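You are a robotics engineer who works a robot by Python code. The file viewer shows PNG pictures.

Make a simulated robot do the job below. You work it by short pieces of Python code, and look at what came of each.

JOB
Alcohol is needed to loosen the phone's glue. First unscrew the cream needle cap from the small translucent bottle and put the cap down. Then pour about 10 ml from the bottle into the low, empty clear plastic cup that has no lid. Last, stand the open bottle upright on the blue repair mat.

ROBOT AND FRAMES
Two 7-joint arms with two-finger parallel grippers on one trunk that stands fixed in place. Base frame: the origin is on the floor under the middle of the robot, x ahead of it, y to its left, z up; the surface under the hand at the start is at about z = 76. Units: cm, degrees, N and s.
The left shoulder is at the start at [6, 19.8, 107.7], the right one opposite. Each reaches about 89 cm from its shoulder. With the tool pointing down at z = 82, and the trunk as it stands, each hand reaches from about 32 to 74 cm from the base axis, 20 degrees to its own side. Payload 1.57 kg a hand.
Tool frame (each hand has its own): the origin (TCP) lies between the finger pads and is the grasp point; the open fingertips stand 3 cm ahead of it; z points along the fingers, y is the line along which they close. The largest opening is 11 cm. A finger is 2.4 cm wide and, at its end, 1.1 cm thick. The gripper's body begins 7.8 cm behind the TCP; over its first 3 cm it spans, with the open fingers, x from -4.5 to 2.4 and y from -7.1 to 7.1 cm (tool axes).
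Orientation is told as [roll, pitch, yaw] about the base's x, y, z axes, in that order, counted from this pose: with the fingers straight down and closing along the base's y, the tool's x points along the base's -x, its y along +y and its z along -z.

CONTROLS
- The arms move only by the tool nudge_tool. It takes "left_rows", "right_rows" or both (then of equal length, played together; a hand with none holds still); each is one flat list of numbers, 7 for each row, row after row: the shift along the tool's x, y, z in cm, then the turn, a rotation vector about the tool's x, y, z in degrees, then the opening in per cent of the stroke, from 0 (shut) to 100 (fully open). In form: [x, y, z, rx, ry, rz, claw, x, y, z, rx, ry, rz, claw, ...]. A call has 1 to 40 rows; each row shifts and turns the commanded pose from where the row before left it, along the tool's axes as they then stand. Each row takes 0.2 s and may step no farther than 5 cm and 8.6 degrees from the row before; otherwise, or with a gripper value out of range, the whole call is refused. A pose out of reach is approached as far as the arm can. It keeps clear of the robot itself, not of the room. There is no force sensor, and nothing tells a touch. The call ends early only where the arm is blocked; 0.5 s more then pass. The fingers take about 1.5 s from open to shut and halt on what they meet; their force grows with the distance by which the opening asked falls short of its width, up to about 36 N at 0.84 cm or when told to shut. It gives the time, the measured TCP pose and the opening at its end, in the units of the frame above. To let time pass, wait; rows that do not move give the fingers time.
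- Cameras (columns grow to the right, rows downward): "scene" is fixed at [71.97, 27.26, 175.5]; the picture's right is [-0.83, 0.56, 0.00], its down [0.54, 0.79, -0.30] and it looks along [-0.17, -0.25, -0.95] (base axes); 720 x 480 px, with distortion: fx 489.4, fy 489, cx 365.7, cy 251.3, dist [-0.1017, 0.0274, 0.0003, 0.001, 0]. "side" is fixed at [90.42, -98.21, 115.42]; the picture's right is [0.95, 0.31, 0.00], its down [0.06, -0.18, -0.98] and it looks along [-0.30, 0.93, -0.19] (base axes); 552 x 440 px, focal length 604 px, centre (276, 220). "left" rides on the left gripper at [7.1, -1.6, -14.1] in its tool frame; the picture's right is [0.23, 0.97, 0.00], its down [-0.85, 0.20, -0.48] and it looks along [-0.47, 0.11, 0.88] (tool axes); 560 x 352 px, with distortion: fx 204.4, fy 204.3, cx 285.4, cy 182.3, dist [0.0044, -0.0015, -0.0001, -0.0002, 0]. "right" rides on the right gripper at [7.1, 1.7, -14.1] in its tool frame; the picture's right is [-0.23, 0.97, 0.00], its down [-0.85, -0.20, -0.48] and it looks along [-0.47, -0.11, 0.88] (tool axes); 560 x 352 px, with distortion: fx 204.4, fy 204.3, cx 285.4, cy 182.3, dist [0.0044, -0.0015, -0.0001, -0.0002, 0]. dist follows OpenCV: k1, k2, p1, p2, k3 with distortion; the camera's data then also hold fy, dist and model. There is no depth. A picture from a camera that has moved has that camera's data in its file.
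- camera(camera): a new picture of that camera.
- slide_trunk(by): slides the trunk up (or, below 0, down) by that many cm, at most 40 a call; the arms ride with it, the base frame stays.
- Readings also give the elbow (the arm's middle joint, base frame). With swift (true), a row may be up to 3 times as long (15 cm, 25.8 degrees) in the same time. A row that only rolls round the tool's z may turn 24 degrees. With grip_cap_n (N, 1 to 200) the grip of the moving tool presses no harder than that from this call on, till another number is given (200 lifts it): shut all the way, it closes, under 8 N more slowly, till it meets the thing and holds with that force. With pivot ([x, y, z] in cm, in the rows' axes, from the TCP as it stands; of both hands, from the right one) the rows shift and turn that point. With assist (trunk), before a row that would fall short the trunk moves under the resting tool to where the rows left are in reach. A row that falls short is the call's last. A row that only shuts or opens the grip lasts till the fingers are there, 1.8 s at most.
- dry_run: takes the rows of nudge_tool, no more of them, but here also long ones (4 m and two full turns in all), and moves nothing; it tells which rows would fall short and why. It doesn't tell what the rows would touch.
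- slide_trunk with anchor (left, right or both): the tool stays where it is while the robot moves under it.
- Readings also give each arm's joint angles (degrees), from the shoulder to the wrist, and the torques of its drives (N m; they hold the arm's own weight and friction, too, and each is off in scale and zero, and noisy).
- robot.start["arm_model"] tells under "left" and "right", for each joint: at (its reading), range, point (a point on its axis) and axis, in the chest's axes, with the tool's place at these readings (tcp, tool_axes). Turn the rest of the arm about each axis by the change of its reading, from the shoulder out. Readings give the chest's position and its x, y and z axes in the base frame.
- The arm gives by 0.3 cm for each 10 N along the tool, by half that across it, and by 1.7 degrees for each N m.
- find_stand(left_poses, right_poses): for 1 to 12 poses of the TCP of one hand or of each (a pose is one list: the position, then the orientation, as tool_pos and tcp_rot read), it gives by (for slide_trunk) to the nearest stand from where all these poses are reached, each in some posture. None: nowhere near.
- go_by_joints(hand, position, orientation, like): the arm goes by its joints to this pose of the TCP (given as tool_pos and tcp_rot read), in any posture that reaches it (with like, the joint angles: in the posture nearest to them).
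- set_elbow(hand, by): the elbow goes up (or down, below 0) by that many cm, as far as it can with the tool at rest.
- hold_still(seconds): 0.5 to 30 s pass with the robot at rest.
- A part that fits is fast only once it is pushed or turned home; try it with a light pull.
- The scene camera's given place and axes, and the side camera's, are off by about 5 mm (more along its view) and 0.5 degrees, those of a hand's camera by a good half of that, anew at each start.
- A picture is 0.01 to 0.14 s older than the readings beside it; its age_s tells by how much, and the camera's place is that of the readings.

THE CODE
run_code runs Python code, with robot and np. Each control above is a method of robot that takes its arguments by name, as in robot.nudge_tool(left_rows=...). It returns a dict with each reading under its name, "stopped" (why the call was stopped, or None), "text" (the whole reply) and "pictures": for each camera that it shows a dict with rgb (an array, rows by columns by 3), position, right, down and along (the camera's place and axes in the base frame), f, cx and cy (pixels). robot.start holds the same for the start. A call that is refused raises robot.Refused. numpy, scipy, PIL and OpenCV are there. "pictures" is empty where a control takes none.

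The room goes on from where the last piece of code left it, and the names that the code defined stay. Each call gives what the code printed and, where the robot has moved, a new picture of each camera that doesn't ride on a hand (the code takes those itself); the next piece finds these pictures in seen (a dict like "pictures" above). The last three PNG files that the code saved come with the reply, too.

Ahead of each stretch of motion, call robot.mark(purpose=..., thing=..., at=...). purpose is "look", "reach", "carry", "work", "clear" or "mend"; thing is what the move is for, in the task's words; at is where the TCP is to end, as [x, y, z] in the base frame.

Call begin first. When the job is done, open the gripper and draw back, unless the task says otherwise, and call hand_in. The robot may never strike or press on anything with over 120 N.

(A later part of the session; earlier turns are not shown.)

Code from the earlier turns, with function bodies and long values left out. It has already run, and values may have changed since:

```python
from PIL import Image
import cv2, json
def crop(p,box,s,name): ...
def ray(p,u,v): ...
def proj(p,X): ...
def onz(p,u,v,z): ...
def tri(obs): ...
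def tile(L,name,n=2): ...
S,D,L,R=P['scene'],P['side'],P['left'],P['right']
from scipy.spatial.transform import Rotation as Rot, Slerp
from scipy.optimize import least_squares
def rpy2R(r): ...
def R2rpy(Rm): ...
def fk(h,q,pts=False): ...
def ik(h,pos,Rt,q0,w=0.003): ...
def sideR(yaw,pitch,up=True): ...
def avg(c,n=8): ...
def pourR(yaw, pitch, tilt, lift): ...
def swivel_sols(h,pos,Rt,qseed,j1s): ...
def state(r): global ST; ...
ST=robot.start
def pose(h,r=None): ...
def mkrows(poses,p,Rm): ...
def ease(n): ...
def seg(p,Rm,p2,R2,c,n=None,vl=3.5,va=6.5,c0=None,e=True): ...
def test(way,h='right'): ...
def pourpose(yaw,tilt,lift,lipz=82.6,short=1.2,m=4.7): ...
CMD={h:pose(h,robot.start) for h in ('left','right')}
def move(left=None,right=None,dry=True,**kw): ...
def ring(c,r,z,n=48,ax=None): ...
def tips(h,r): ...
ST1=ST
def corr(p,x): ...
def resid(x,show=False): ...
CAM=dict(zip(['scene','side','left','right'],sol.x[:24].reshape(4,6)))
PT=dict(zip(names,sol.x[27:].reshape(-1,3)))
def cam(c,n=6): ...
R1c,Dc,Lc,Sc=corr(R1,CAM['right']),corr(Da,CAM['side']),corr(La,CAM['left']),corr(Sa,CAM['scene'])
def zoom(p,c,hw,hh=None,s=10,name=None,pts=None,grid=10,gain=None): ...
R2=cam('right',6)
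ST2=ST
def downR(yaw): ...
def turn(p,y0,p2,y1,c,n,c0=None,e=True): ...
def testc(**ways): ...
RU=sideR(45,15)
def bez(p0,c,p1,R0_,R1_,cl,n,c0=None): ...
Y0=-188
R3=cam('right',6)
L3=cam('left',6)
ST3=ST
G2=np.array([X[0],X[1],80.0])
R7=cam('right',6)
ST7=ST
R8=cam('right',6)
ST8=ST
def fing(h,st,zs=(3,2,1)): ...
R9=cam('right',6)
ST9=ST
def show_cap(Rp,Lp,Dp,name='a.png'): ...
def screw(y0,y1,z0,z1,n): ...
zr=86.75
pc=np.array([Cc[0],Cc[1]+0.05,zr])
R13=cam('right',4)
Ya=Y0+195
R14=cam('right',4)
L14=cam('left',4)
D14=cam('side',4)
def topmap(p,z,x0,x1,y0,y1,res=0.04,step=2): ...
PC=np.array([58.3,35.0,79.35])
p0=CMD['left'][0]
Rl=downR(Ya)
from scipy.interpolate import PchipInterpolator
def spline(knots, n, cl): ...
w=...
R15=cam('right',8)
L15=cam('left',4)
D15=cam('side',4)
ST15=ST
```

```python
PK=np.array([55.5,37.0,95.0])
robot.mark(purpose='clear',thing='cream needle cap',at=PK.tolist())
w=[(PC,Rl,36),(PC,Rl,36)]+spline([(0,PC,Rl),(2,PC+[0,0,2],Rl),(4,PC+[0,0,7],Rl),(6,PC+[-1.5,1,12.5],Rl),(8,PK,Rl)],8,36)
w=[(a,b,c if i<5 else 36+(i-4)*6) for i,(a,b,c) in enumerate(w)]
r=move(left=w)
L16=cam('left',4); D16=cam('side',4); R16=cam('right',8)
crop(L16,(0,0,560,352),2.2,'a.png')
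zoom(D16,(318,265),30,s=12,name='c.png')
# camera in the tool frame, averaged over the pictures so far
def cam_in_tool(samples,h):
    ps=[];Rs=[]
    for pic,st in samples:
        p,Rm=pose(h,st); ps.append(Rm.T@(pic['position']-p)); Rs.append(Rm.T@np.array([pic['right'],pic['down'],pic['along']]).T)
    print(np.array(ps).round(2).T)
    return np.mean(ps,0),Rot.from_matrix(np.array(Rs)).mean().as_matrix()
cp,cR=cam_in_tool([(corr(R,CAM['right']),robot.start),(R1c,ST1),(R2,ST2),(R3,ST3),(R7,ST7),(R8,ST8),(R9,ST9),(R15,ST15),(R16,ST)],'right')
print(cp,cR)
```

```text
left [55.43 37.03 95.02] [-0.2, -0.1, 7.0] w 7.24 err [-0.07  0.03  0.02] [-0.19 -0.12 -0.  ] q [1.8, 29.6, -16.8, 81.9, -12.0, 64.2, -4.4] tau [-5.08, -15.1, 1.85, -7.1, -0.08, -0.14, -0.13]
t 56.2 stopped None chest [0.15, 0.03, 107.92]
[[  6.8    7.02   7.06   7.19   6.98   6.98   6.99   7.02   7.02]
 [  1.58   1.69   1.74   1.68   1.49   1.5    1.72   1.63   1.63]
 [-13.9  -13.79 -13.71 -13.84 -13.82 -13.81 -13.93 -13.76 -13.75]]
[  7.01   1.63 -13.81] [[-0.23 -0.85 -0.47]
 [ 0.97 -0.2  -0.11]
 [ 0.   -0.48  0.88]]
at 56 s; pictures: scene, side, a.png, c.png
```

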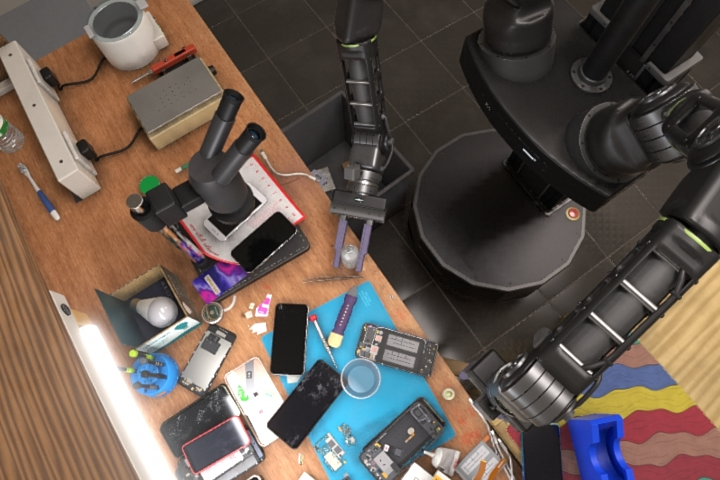

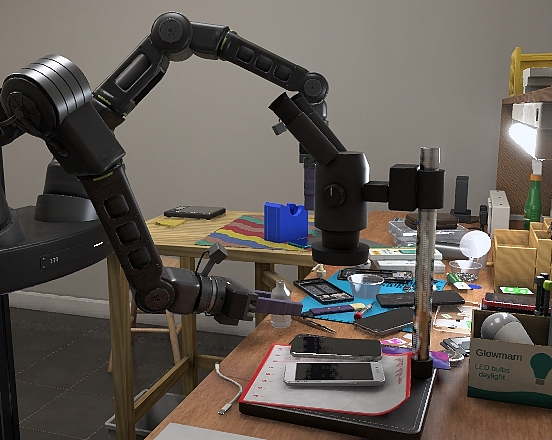

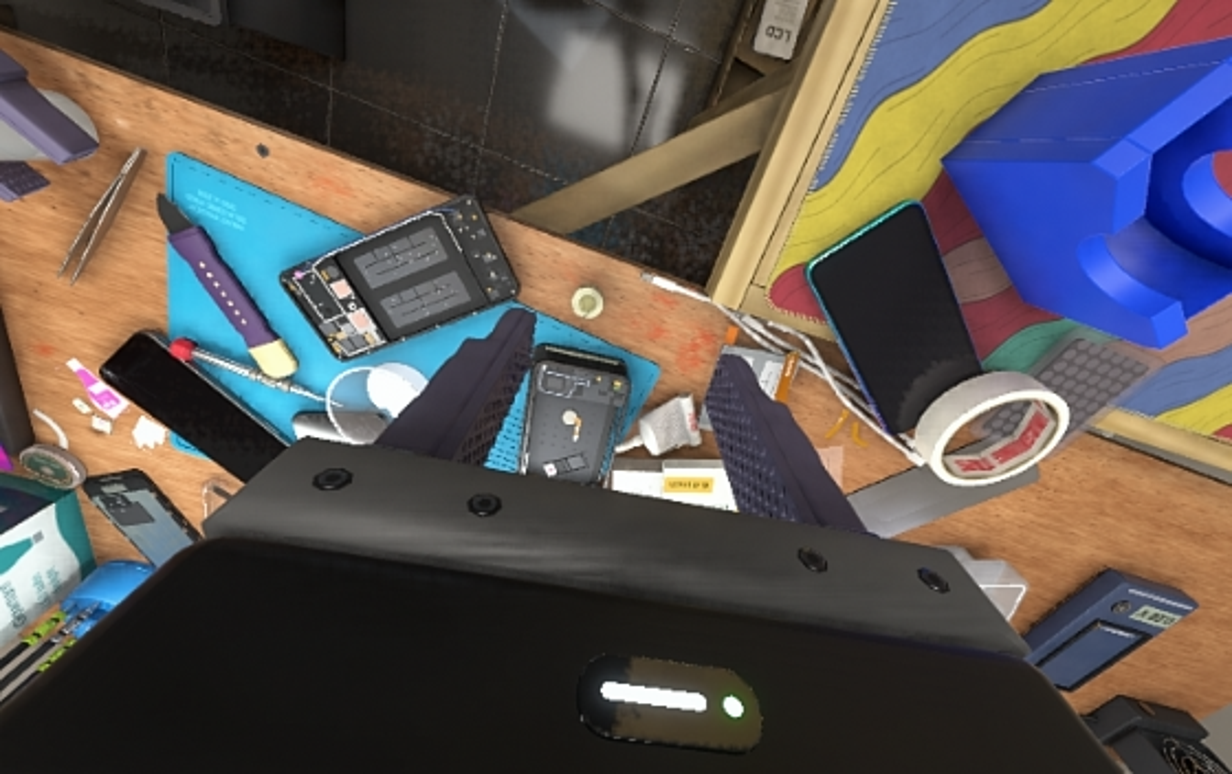

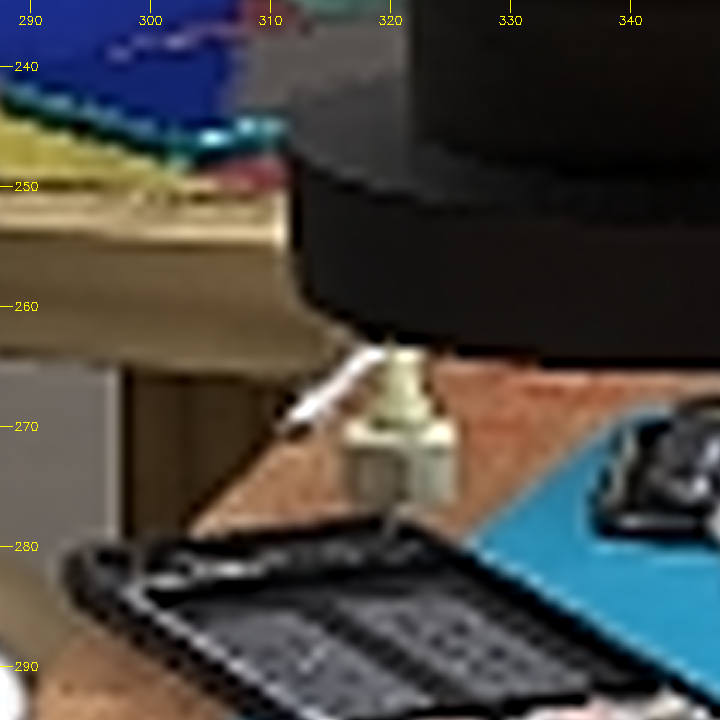

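```python
def toolcam(pic):
    q=dict(pic); q['position']=cp; q['right'],q['down'],q['along']=cR.T; return q
th=np.radians(15.1)
bU=np.array([np.cos(th),0,-np.sin(th)]); bF=np.array([np.sin(th),0,np.cos(th)]); bL=np.array([0,1.,0])
OFF=np.array([0.,0.]); LEAN=np.array([0.,0.])
def bring(r,s,n=60,a0=0,a1=2*np.pi,off=None,lean=None):
    off=OFF if off is None else off; lean=LEAN if lean is None else lean
    a=np.linspace(a0,a1,n,endpoint=False)
    u=bU+np.radians(lean[0])*bF+np.radians(lean[1])*bL; u/=np.linalg.norm(u)
    f=bF-u*(u@bF); f/=np.linalg.norm(f); l=np.cross(f,u); l*=np.sign(l@bL)
    return off[0]*bF+off[1]*bL+s*u+np.outer(r*np.cos(a),f)+np.outer(r*np.sin(a),l)
Rm_=dict(R15); Rm_['rgb']=(R15['rgb']+R16['rgb'])/2; T15=toolcam(Rm_)
mouth_px=[(257,130),(258.2,126.5),(264,122.2),(270,120.2),(278,120.2),(283,124),(280,128.3),(273,132.6),(265,134),(259,133)]
liq_px=[(264.8,190),(268,181),(275,174.3),(283,170.8),(291,169.6),(300,171.3),(306,176),(309,183),(306,191),(299,197.5),(291,200.9),(283,201.9),(275,200.5),(268,196.5)]
def d2ring(P_,pts):
    uv=proj(T15,P_); return np.array([np.min(np.linalg.norm(uv-q,axis=1)) for q in np.array(pts)])
def f(x):
    off=x[:2]; lean=[0,x[6]]
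    return np.r_[d2ring(bring(x[2],x[3],720,off=off,lean=lean),mouth_px),d2ring(bring(x[4],x[5],720,off=off,lean=lean),liq_px),(x[4]-1.72)/0.05,x[0]/0.2]
s_=least_squares(f,[0,0,0.85,4.4,1.72,-0.65,0],diff_step=None,x_scale=0.1); print(s_.x.round(3),np.abs(s_.fun).max())
OFF=s_.x[:2]; LEAN=np.array([0,s_.x[6]])
PROF=[(1.45,-3.75),(1.66,-3.6),(1.73,-3.35),(1.73,2.1),(1.62,2.5),(1.3,2.9),(0.95,3.15),(0.8,3.4),(0.78,s_.x[3])]
pts=np.vstack([bring(r_+0.07,h_,70) for r_,h_ in PROF[2:]]+[bring(s_.x[4],s_.x[5],90)])
zoom(T15,(283,165),38,55,s=12,name='a.png',grid=5,pts=pts)
zoom(D16,(280,300),16,30,s=20,name='b.png',grid=5,pts=pose('right')[0]+pts@pose('right')[1].T)
zoom(D16,(280,300),16,30,s=20,name='c.png',grid=5)
```

```text
[-0.05 -0.09  0.82  4.44  1.74 -0.69  0.98] 0.38670533501351745
at 56 s; pictures: a.png, b.png, c.png
```

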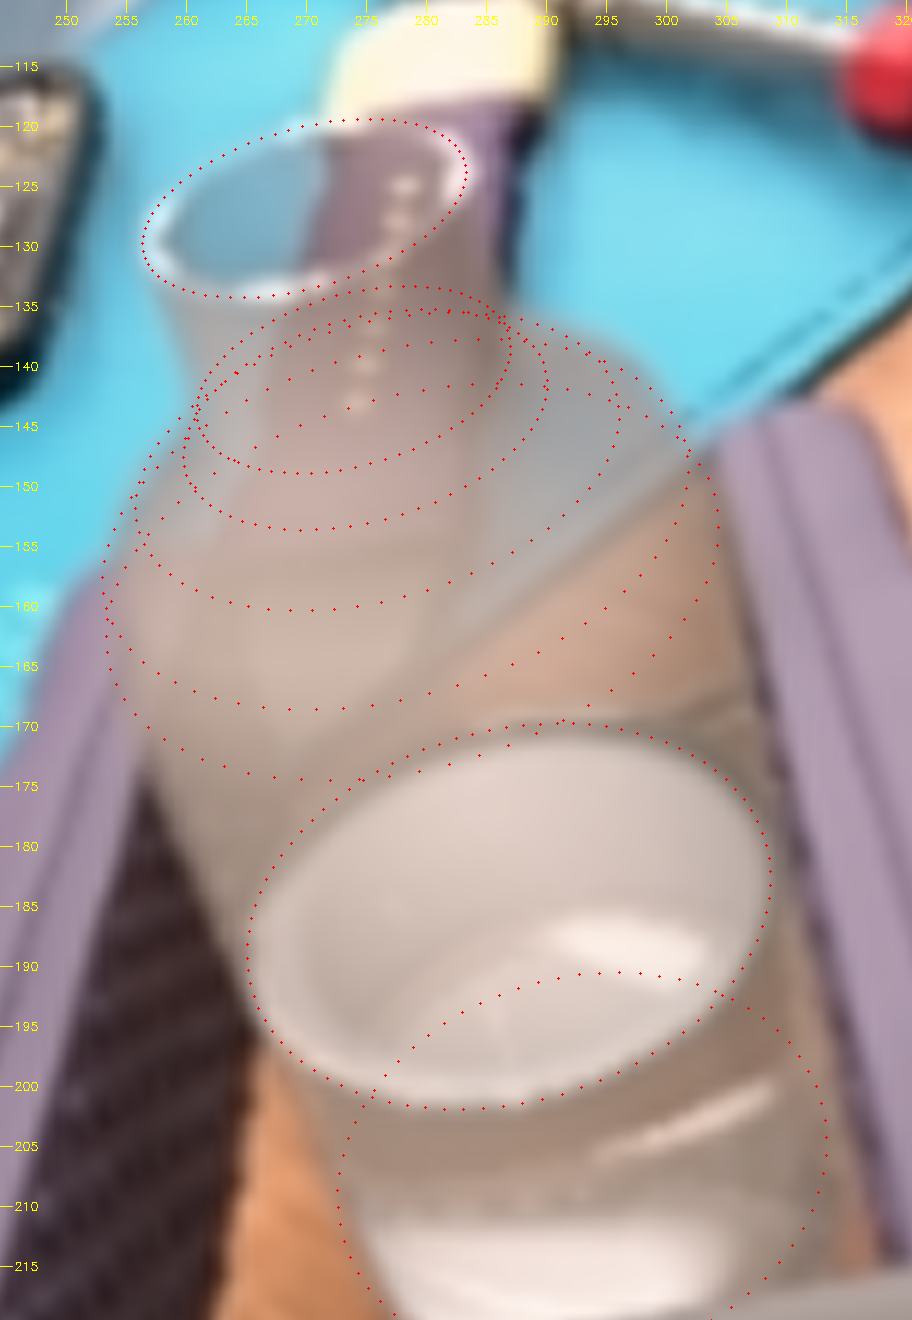

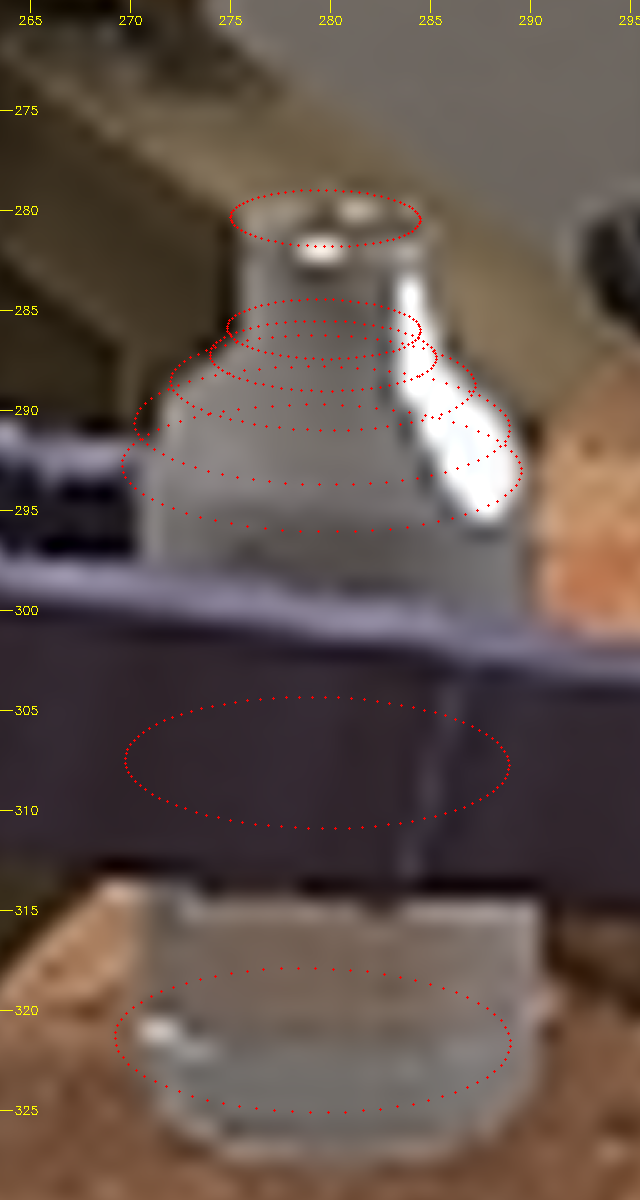

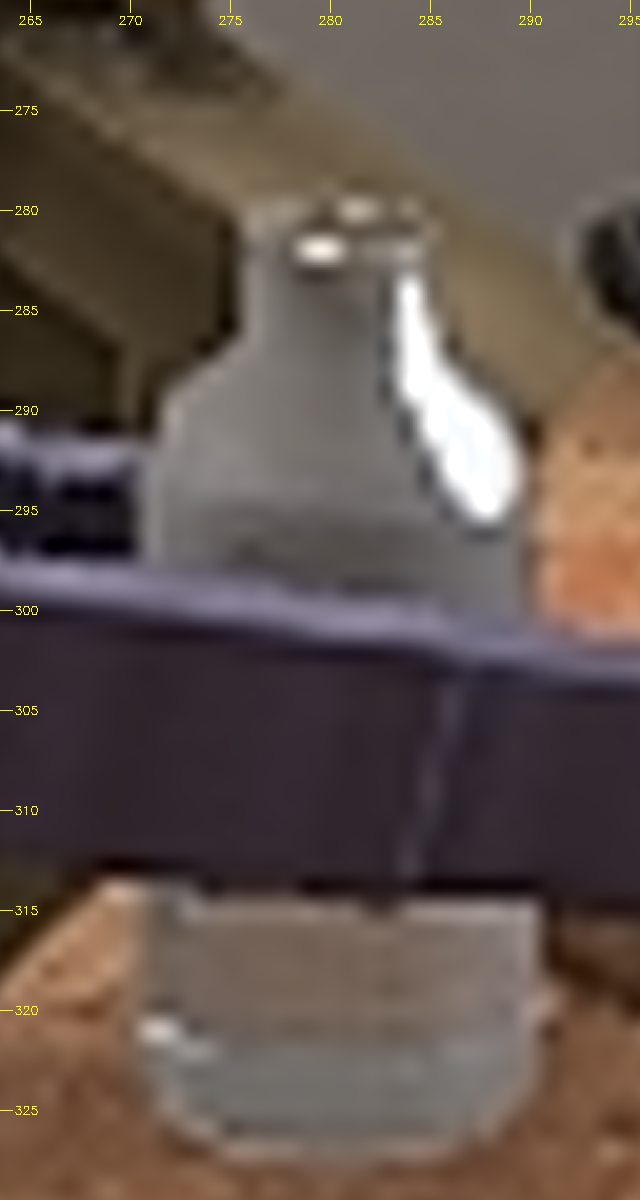

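```python
PROF=[(1.45,-3.72),(1.66,-3.58),(1.73,-3.35),(1.73,2.1),(1.62,2.5),(1.3,2.92),(0.95,3.17),(0.8,3.4),(0.78,4.44)]
ss=np.arange(-3.72,4.44,0.01)+0.005; rr=np.interp(ss,[p_[1] for p_ in PROF],[p_[0] for p_ in PROF])
def vol(theta,h):
    # volume below the level h (height over the axis point s=0), bottle tilted by theta
    t=np.radians(theta); d=(h-ss*np.cos(t))/max(np.sin(t),1e-6); d=np.clip(d,-rr,rr)
    return float(np.sum(rr**2*np.arccos(-d/rr)+d*np.sqrt(rr**2-d**2))*0.01)
def kept(theta):
    t=np.radians(theta); return vol(theta,4.44*np.cos(t)-0.78*np.sin(t))
V0=vol(0,-0.69); print('V0',V0,'full',vol(0,4.44))
for t_ in range(76,94): print(t_,round(kept(t_),1),round(V0-kept(t_),1))
CUP=PT['rim'].copy(); print(CUP)
YAW=60
def pourpose(tilt,lift,lipz=82.3,short=1.0,yaw=YAW):
    Rt,b=pourR(yaw,15,tilt,lift); d=np.array([-np.sin(np.radians(yaw)),np.cos(np.radians(yaw)),0])
    t=np.radians(tilt); dn=d*np.cos(t)-np.array([0,0,np.sin(t)])
    lip=CUP-short*d; lip[2]=lipz
    return lip-0.8*dn-4.44*b,Rt
def box(x,y,z,n=5):
    g=np.stack(np.meshgrid(np.linspace(*x,n),np.linspace(*y,n),np.linspace(*z,3*n)),-1).reshape(-1,3); return g
HAND=np.vstack([box((-1.2,1.2),(1.75,2.9),(0,3)),box((-1.2,1.2),(-2.9,-1.75),(0,3)),box((-1.2,1.2),(1.75,3.5),(-7.8,0)),box((-1.2,1.2),(-3.5,-1.75),(-7.8,0))])
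BODY=np.vstack([box((-4.5,2.4),(-7.1,7.1),(-10.8,-7.8)),box((4.5,9.5),(-1,4.5),(-16.5,-12))])
BOT=np.vstack([bring(r_+0.07,s__,24,off=[0,0],lean=[0,0]) for r_,s__ in zip(rr[::30],ss[::30])])
def cupdist(X):
    rho=np.linalg.norm(X[:,:2]-CUP[:2],axis=1); return np.hypot(np.maximum(rho-3.85,0),np.maximum(X[:,2]-CUP[2],0)).min()
def clear(p,Rm):
    H,Bd,Bo=[p+A@Rm.T for A in (HAND,BODY,BOT)]
    return dict(fing_cup=round(cupdist(H),2),bot_cup=round(cupdist(Bo),2),body_cup=round(cupdist(Bd),2),zf=H[:,2].min().round(1),zb=Bd[:,2].min().round(1),zbot=Bo[:,2].min().round(1))
for tilt,lift,lz,sh in [(30,5,86.8,3),(50,10,85.3,2),(70,15,83.7,1.3),(80,17,83.0,1.1),(87,17,82.6,1.1),(90,17,82.6,1.1)]:
    p,Rm=pourpose(tilt,lift,lz,sh); print(tilt,p,clear(p,Rm))
```

```text
V0 28.151933864084796 full 64.33137926497004
76 40.1 -12.0
77 38.3 -10.1
78 36.3 -8.2
79 34.4 -6.3
80 32.4 -4.3
81 30.5 -2.3
82 28.5 -0.4
83 26.6 1.6
84 24.6 3.5
85 22.7 5.5
86 20.8 7.4
87 18.9 9.3
88 17.0 11.1
89 15.2 12.9
90 13.5 14.7
91 11.8 16.4
92 10.1 18.0
93 8.6 19.6
[70.77 23.14 79.89]
30 [75.89 20.18 83.35] {'fing_cup': np.float64(0.7), 'bot_cup': np.float64(1.73), 'body_cup': np.float64(4.69), 'zf': np.float64(80.1), 'zb': np.float64(78.2), 'zbot': np.float64(79.4)}
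50 [75.89 20.18 83.06] {'fing_cup': np.float64(0.42), 'bot_cup': np.float64(1.96), 'body_cup': np.float64(4.53), 'zf': np.float64(79.3), 'zb': np.float64(77.4), 'zbot': np.float64(79.5)}
70 [75.75 20.26 82.93] {'fing_cup': np.float64(0.18), 'bot_cup': np.float64(1.71), 'body_cup': np.float64(4.67), 'zf': np.float64(79.0), 'zb': np.float64(77.8), 'zbot': np.float64(80.1)}
80 [75.63 20.33 83.02] {'fing_cup': np.float64(0.09), 'bot_cup': np.float64(1.59), 'body_cup': np.float64(4.63), 'zf': np.float64(79.2), 'zb': np.float64(78.4), 'zbot': np.float64(80.7)}
87 [75.6  20.35 83.17] {'fing_cup': np.float64(0.44), 'bot_cup': np.float64(1.57), 'body_cup': np.float64(4.43), 'zf': np.float64(79.5), 'zb': np.float64(78.6), 'zbot': np.float64(81.2)}
90 [75.57 20.37 83.4 ] {'fing_cup': np.float64(0.59), 'bot_cup': np.float64(1.71), 'body_cup': np.float64(4.44), 'zf': np.float64(79.7), 'zb': np.float64(78.6), 'zbot': np.float64(81.6)}
at 56 s; pictures: none, as the robot has not moved
```

```python
def ppath(knots,n,cl=26):
    # knots: (t, x,y,z, yaw, tilt, lift)
    K=np.array(knots,float); f=PchipInterpolator(K[:,0],K[:,1:]); out=[]
    for t in K[0,0]+(K[-1,0]-K[0,0])*np.arange(1,n+1)/n:
        v=f(min(t,K[-1,0])); out.append((v[:3],pourR(v[3],15,v[4],v[5])[0],cl))
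    return out
LIFT=20
def pp_(tilt,lipz=None):
    lz=83.0+max(0,86-tilt)*0.075 if lipz is None else lipz
    return pourpose(tilt,LIFT,lz,1.45)
L1=np.array([59.3,2.0,82.2])
robot.mark(purpose='carry',thing='small translucent bottle',at=pp_(80)[0].round(1).tolist())
r=move(right=bez(G2,G2+[0,0,1.5],L1,RU,RU,26,5))
R17=cam('right',6); T17=toolcam(R17)
pts=np.vstack([bring(0.82,4.44,50),bring(1.74,-0.69,70)])
zoom(T17,(283,165),38,55,s=9,name='a.png',grid=5,pts=pts)
kn=[(0,*L1,45,0,0),(3,61.5,5,84.3,47,2,1),(8,69.5,12.5,85.8,54,20,8),(13,*(pp_(52)[0]*[1,1,0]+[-0.5,-1.3,84.9]),59,52,17),(17,*pp_(73)[0],60,73,20),(20,*pp_(80)[0],60,80,20)]
wp=ppath(kn,21)
for a,b,c in wp: print(a.round(1),{k:float(v) for k,v in clear(a,b).items()})
testc(right=wp+[(*pp_(t_),26) for t_ in (84,88,92)])
```

```text
right [59.17  2.01 82.18] [0.0, 74.8, -134.9] w 3.45 err [-0.13  0.01 -0.02] [-0.14  0.14  0.1 ] q [8.8, 58.8, 6.5, 113.1, 134.0, 51.7, -13.8] tau [-5.86, -15.87, 5.07, -2.66, -0.4, 1.36, -0.03]
t 57.5 stopped None chest [0.15, 0.03, 107.92]
[59.8  2.8 83. ] {'fing_cup': 15.82, 'bot_cup': 17.42, 'body_cup': 26.31, 'zf': 81.0, 'zb': 80.6, 'zbot': 79.3}
[60.5  3.8 83.7] {'fing_cup': 14.88, 'bot_cup': 16.28, 'body_cup': 25.46, 'zf': 81.7, 'zb': 81.2, 'zbot': 79.9}
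[61.4  4.8 84.2] {'fing_cup': 13.75, 'bot_cup': 15.0, 'body_cup': 24.41, 'zf': 82.2, 'zb': 81.7, 'zbot': 80.5}
[62.5  6.  84.7] {'fing_cup': 12.35, 'bot_cup': 13.49, 'body_cup': 23.05, 'zf': 82.5, 'zb': 81.9, 'zbot': 80.9}
[64.   7.4 85. ] {'fing_cup': 10.62, 'bot_cup': 11.7, 'body_cup': 21.31, 'zf': 82.8, 'zb': 82.0, 'zbot': 81.2}
[65.7  9.  85.4] {'fing_cup': 8.76, 'bot_cup': 9.85, 'body_cup': 19.42, 'zf': 83.0, 'zb': 82.0, 'zbot': 81.5}
[67.4 10.5 85.7] {'fing_cup': 6.98, 'bot_cup': 8.13, 'body_cup': 17.51, 'zf': 83.0, 'zb': 81.9, 'zbot': 81.7}
[69.  12.  85.8] {'fing_cup': 5.43, 'bot_cup': 6.67, 'body_cup': 15.68, 'zf': 82.9, 'zb': 81.7, 'zbot': 81.8}
[70.3 13.3 85.8] {'fing_cup': 4.14, 'bot_cup': 5.5, 'body_cup': 14.02, 'zf': 82.7, 'zb': 81.4, 'zbot': 81.8}
[71.6 14.9 85.7] {'fing_cup': 2.99, 'bot_cup': 4.47, 'body_cup': 12.23, 'zf': 82.4, 'zb': 81.1, 'zbot': 81.7}
[72.8 16.4 85.5] {'fing_cup': 2.2, 'bot_cup': 3.78, 'body_cup': 10.49, 'zf': 82.0, 'zb': 80.7, 'zbot': 81.6}
[73.9 17.7 85.3] {'fing_cup': 1.73, 'bot_cup': 3.45, 'body_cup': 8.97, 'zf': 81.5, 'zb': 80.4, 'zbot': 81.5}
[74.7 18.7 85.1] {'fing_cup': 1.53, 'bot_cup': 3.37, 'body_cup': 7.74, 'zf': 81.1, 'zb': 80.2, 'zbot': 81.4}
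[75.1 19.3 84.8] {'fing_cup': 1.51, 'bot_cup': 3.33, 'body_cup': 7.01, 'zf': 80.8, 'zb': 80.1, 'zbot': 81.4}
[75.4 19.6 84.4] {'fing_cup': 1.28, 'bot_cup': 3.1, 'body_cup': 6.25, 'zf': 80.3, 'zb': 79.8, 'zbot': 81.1}
[75.7 19.9 83.9] {'fing_cup': 0.88, 'bot_cup': 2.73, 'body_cup': 5.63, 'zf': 79.9, 'zb': 79.5, 'zbot': 80.9}
[75.8 20.1 83.6] {'fing_cup': 0.71, 'bot_cup': 2.37, 'body_cup': 5.25, 'zf': 79.5, 'zb': 79.3, 'zbot': 80.7}
[75.9 20.2 83.4] {'fing_cup': 0.63, 'bot_cup': 2.21, 'body_cup': 5.13, 'zf': 79.4, 'zb': 79.2, 'zbot': 80.8}
[75.9 20.2 83.4] {'fing_cup': 0.59, 'bot_cup': 2.16, 'body_cup': 5.11, 'zf': 79.5, 'zb': 79.3, 'zbot': 80.9}
[75.9 20.2 83.4] {'fing_cup': 0.6, 'bot_cup': 2.11, 'body_cup': 5.11, 'zf': 79.5, 'zb': 79.4, 'zbot': 81.0}
[75.9 20.2 83.5] {'fing_cup': 0.64, 'bot_cup': 2.1, 'body_cup': 5.12, 'zf': 79.6, 'zb': 79.4, 'zbot': 81.1}
every row is in reach
at 58 s; pictures: scene, side, a.png
```

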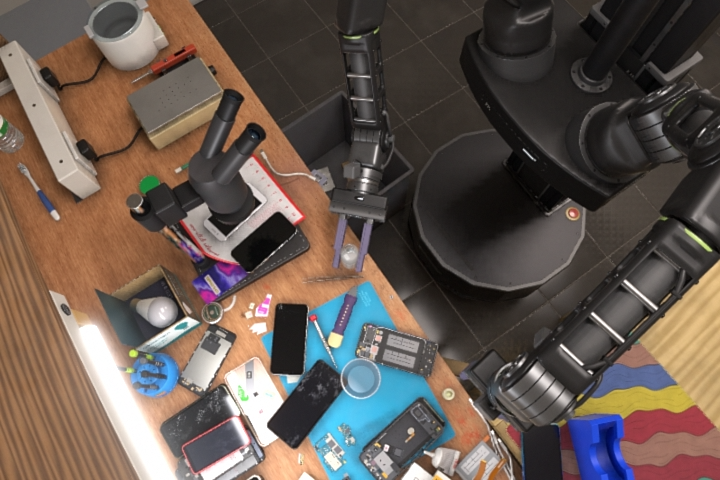

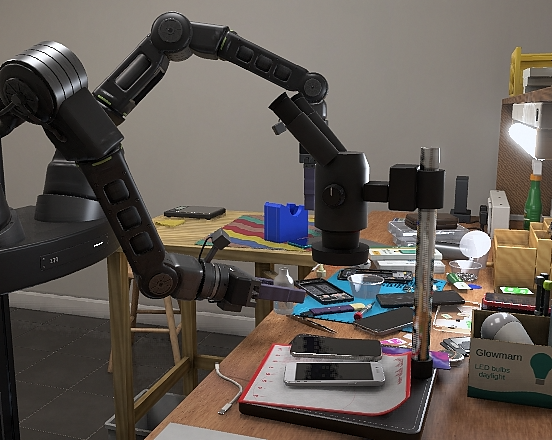

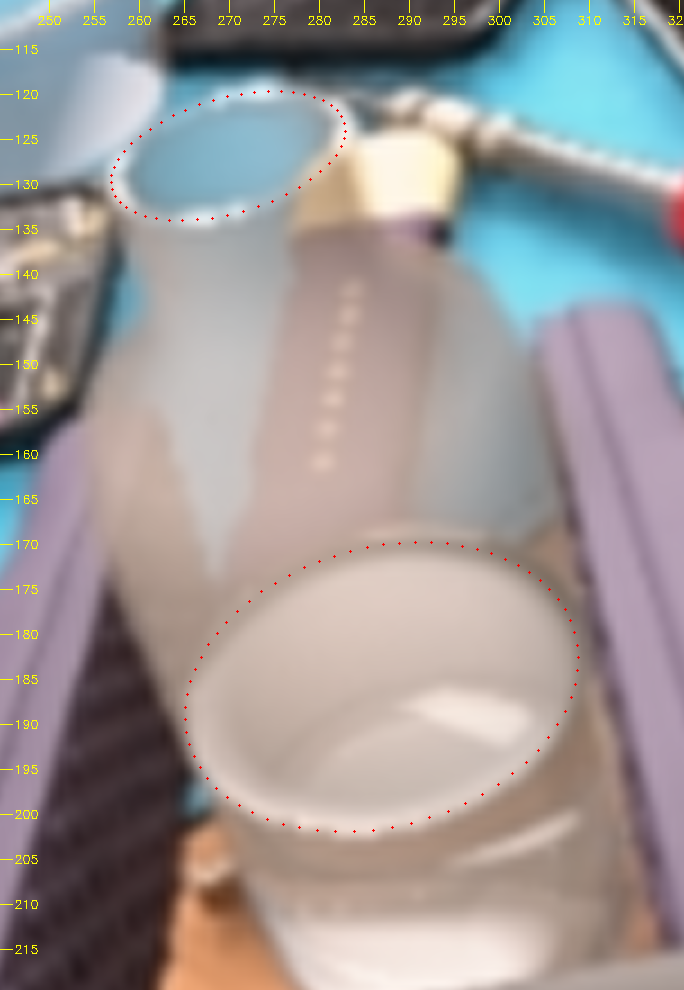

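```python
def pp_(tilt,lipz=None):
    lz=83.25+max(0,86-tilt)*0.09 if lipz is None else lipz
    return pourpose(tilt,LIFT,lz,1.45)
robot.mark(purpose='carry',thing='small translucent bottle',at=pp_(76)[0].round(1).tolist())
kn=[(0,*L1,45,0,0),(3,61.5,5,84.3,47,2,1),(8,69.5,12.3,86.0,54,19,8),(13,*(pp_(52)[0]*[1,1,0]+[-0.5,-1.4,85.4]),59,50,17),(17,*(pp_(69)[0]+[0,-0.1,0.15]),60,69,20),(21,*pp_(76)[0],60,76,20)]
wp=ppath(kn,22)
print(min(clear(a,b)['fing_cup'] for a,b,c in wp))
r=move(right=wp)
R18=cam('right',6); S18=cam('scene',4); D18=cam('side',4); L18=cam('left',4); ST18=ST
crop(R18,(0,0,560,352),2.4,'a.png')
cupr=np.vstack([ring(CUP,3.8,CUP[2],50),ring(CUP,2.65,76.45,40)])
tile([zoom(S18,(350,372),40,s=7,pts=cupr),zoom(D18,(375,275),40,s=7,pts=cupr)],'b.png')
```

```text
0.98
right [75.87 20.34 83.9 ] [66.9, 8.2, -44.2] w 3.45 err [-0.05  0.18  0.05] [-0.43 -0.    0.08] q [-13.3, 84.4, 7.7, 50.0, 97.3, 16.4, -38.0] tau [-6.99, -21.89, 4.44, -6.99, 0.08, 1.04, 0.05]
t 63.0 stopped None chest [0.23, 0.15, 107.71]
at 63 s; pictures: scene, side, a.png, b.png
```

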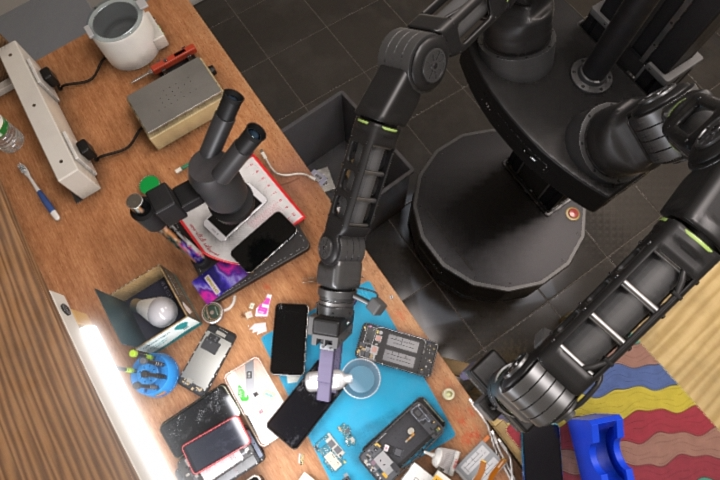

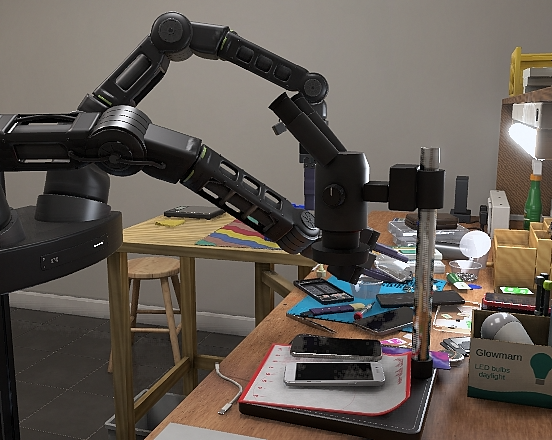

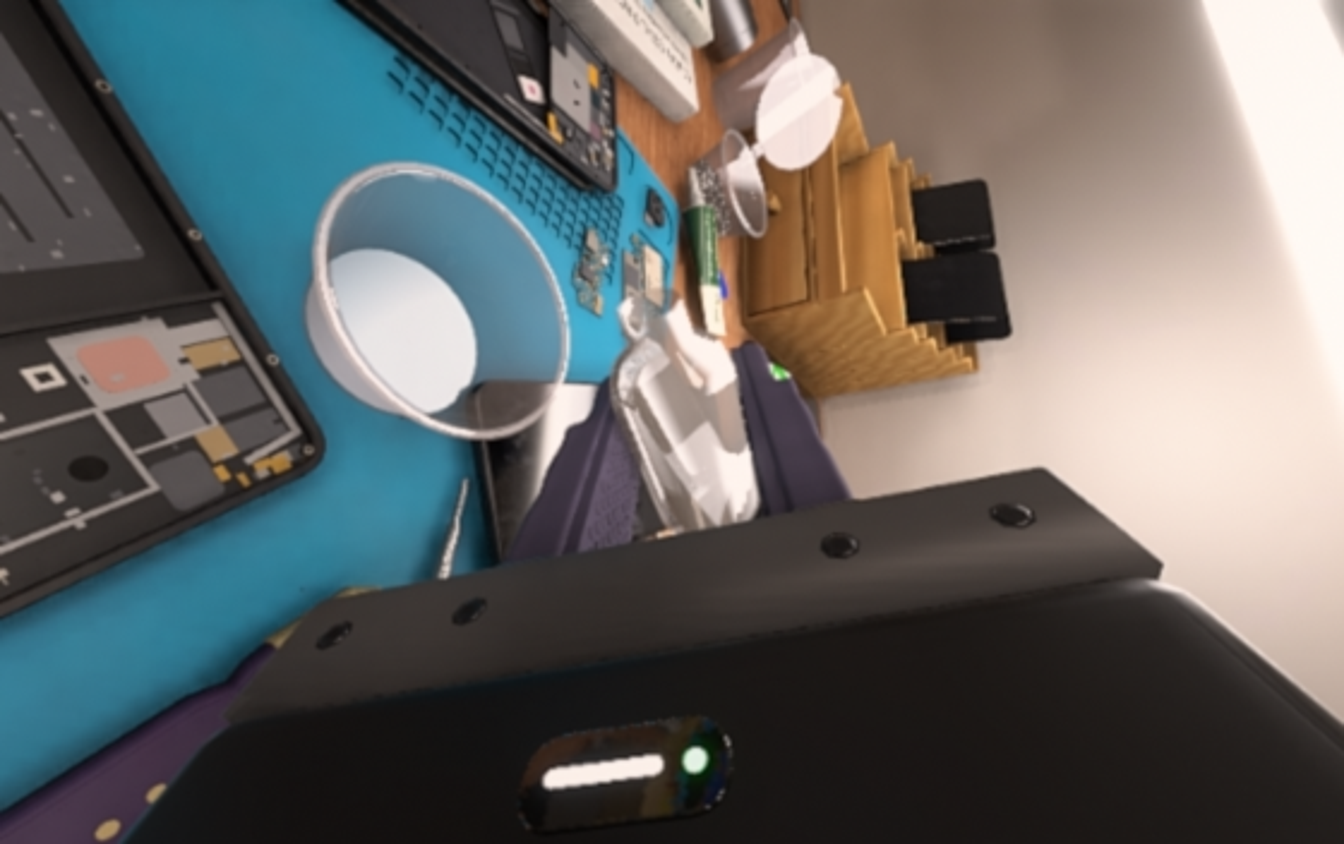

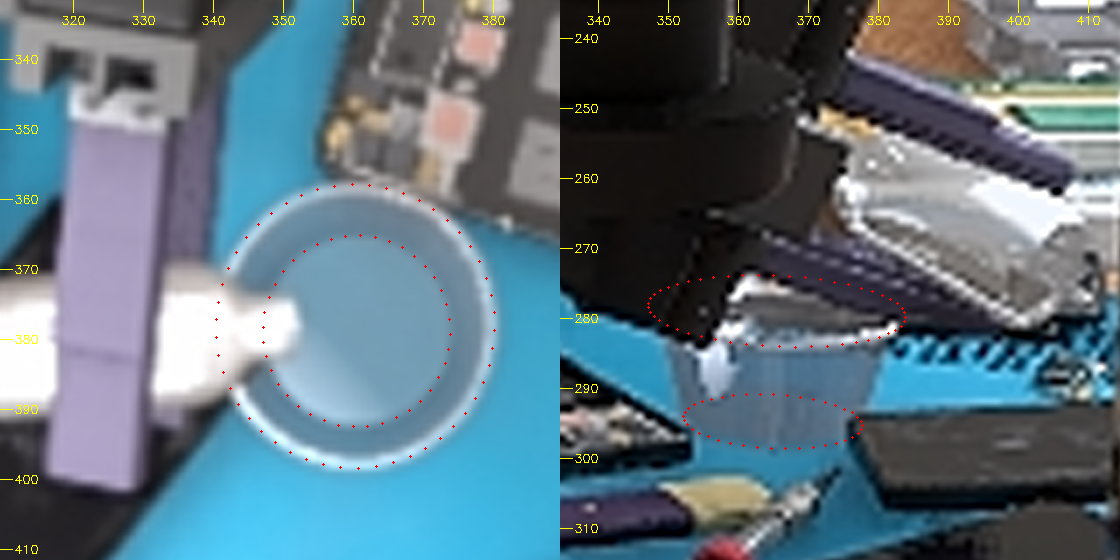

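```python
def tilt_now(st=None,pic=None):
    p,Rm=pose('right',st); b=Rm@sideR(0,15)[2]
    out=[np.degrees(np.arccos(b[2]))]
    if pic is not None:
        Rt=np.array([pic['right'],pic['down'],pic['along']]).T@cR.T; out.append(np.degrees(np.arccos((Rt@sideR(0,15)[2])[2])))
    return np.round(out,2)
print('tilt',tilt_now(ST18,R18))
robot.mark(purpose='work',thing='pour about 10 ml into the clear plastic cup',at=pp_(87)[0].round(1).tolist())
ts=[77.5,79,80.3,81.3,82.1,82.8,83.4,84,84.5,85,85.3,85.5]+[85.5]*6
r=move(right=[(*pp_(t_),26) for t_ in ts])
R19a=cam('right',1)
R19=cam('right',6); S19=cam('scene',4); D19=cam('side',4); ST19=ST
print('tilt',tilt_now(ST19,R19))
tile([zoom(R18,(225,140),100,85,s=4),zoom(R19,(225,140),100,85,s=4)],'a.png')
tile([zoom(S19,(350,372),40,s=7),zoom(D19,(375,275),40,s=7)],'b.png')
```

```text
tilt [76.22 76.09]
right [75.89 19.98 83.77] [69.3, -0.7, -43.9] w 3.45 err [-0.02 -0.19  0.03] [-0.16  0.17  0.17] q [-14.2, 84.0, 6.4, 53.3, 121.0, 17.8, -68.7] tau [-6.95, -21.35, 4.17, -6.95, 0.03, 1.26, 0.0]
t 67.1 stopped None chest [0.23, 0.16, 107.71]
tilt [85.43 85.49]
at 69 s; pictures: scene, side, a.png, b.png
```

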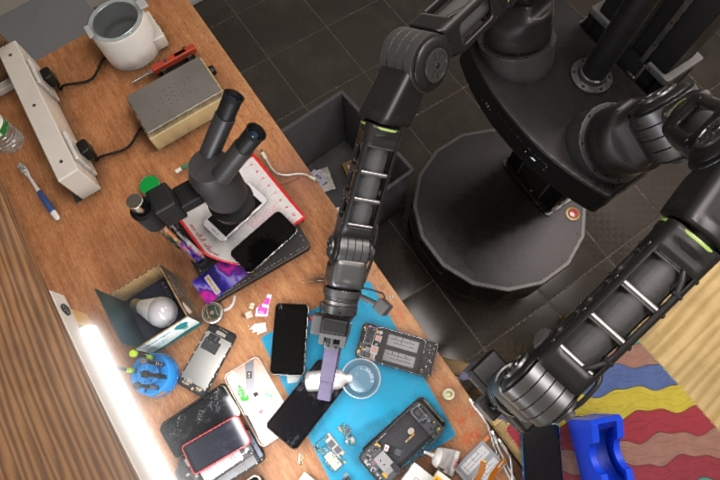

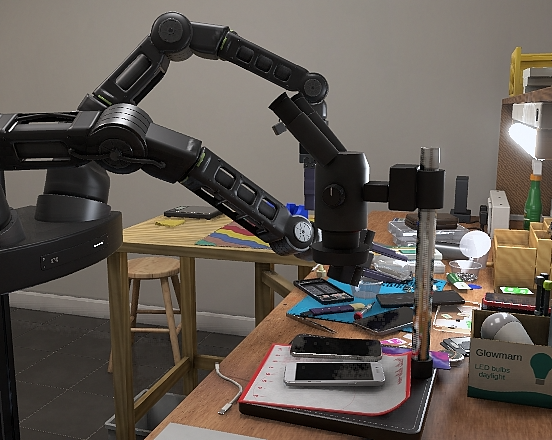

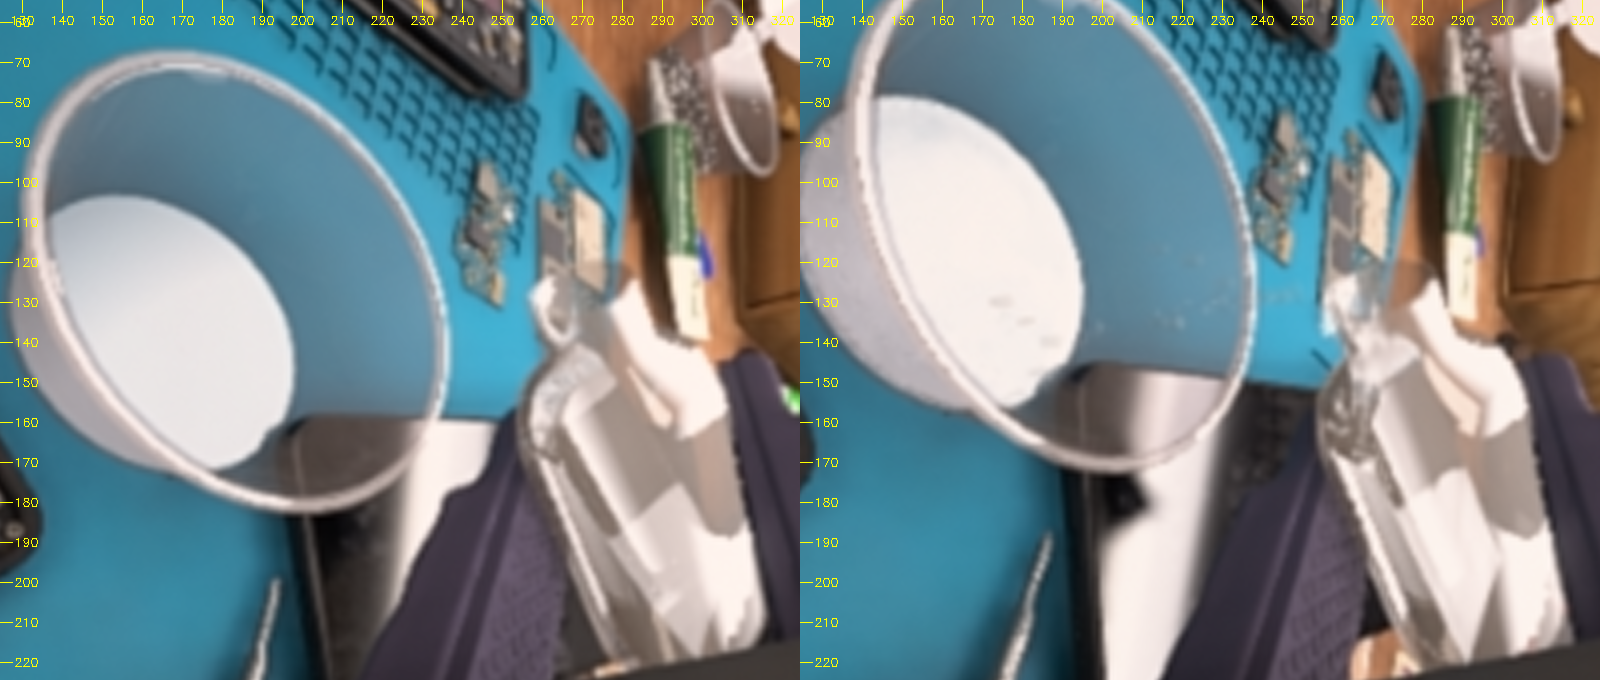

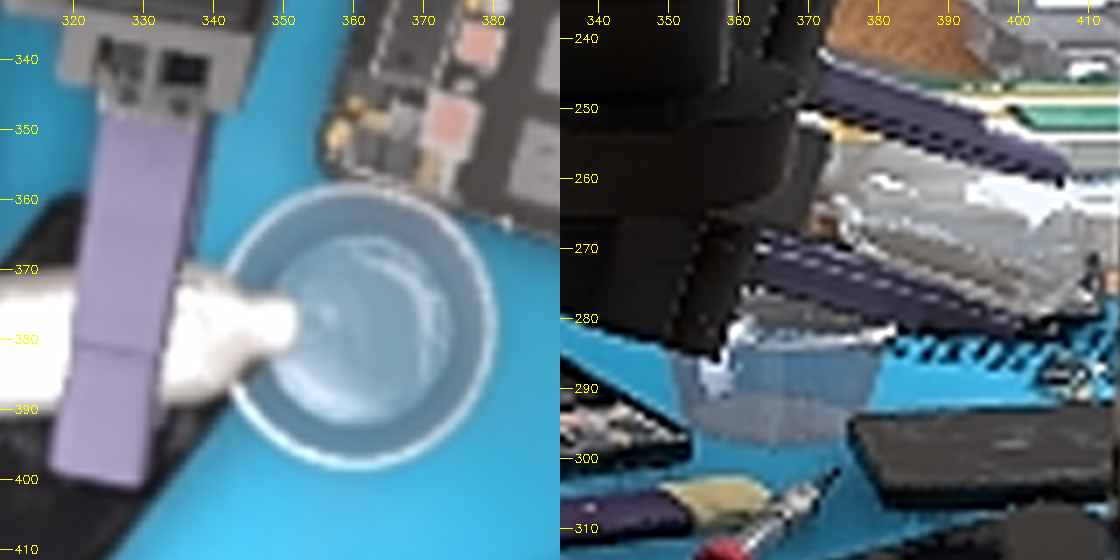

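```python
R20=cam('right',4)
zoom(R18,(183,126),62,62,s=9,name='a.png',grid=5)
zoom(R20,(180,110),66,68,s=9,name='b.png',grid=5)
zoom(R20,(283,170),38,58,s=10,name='c.png',grid=5)
```

```text
at 70 s; pictures: a.png, b.png, c.png
```

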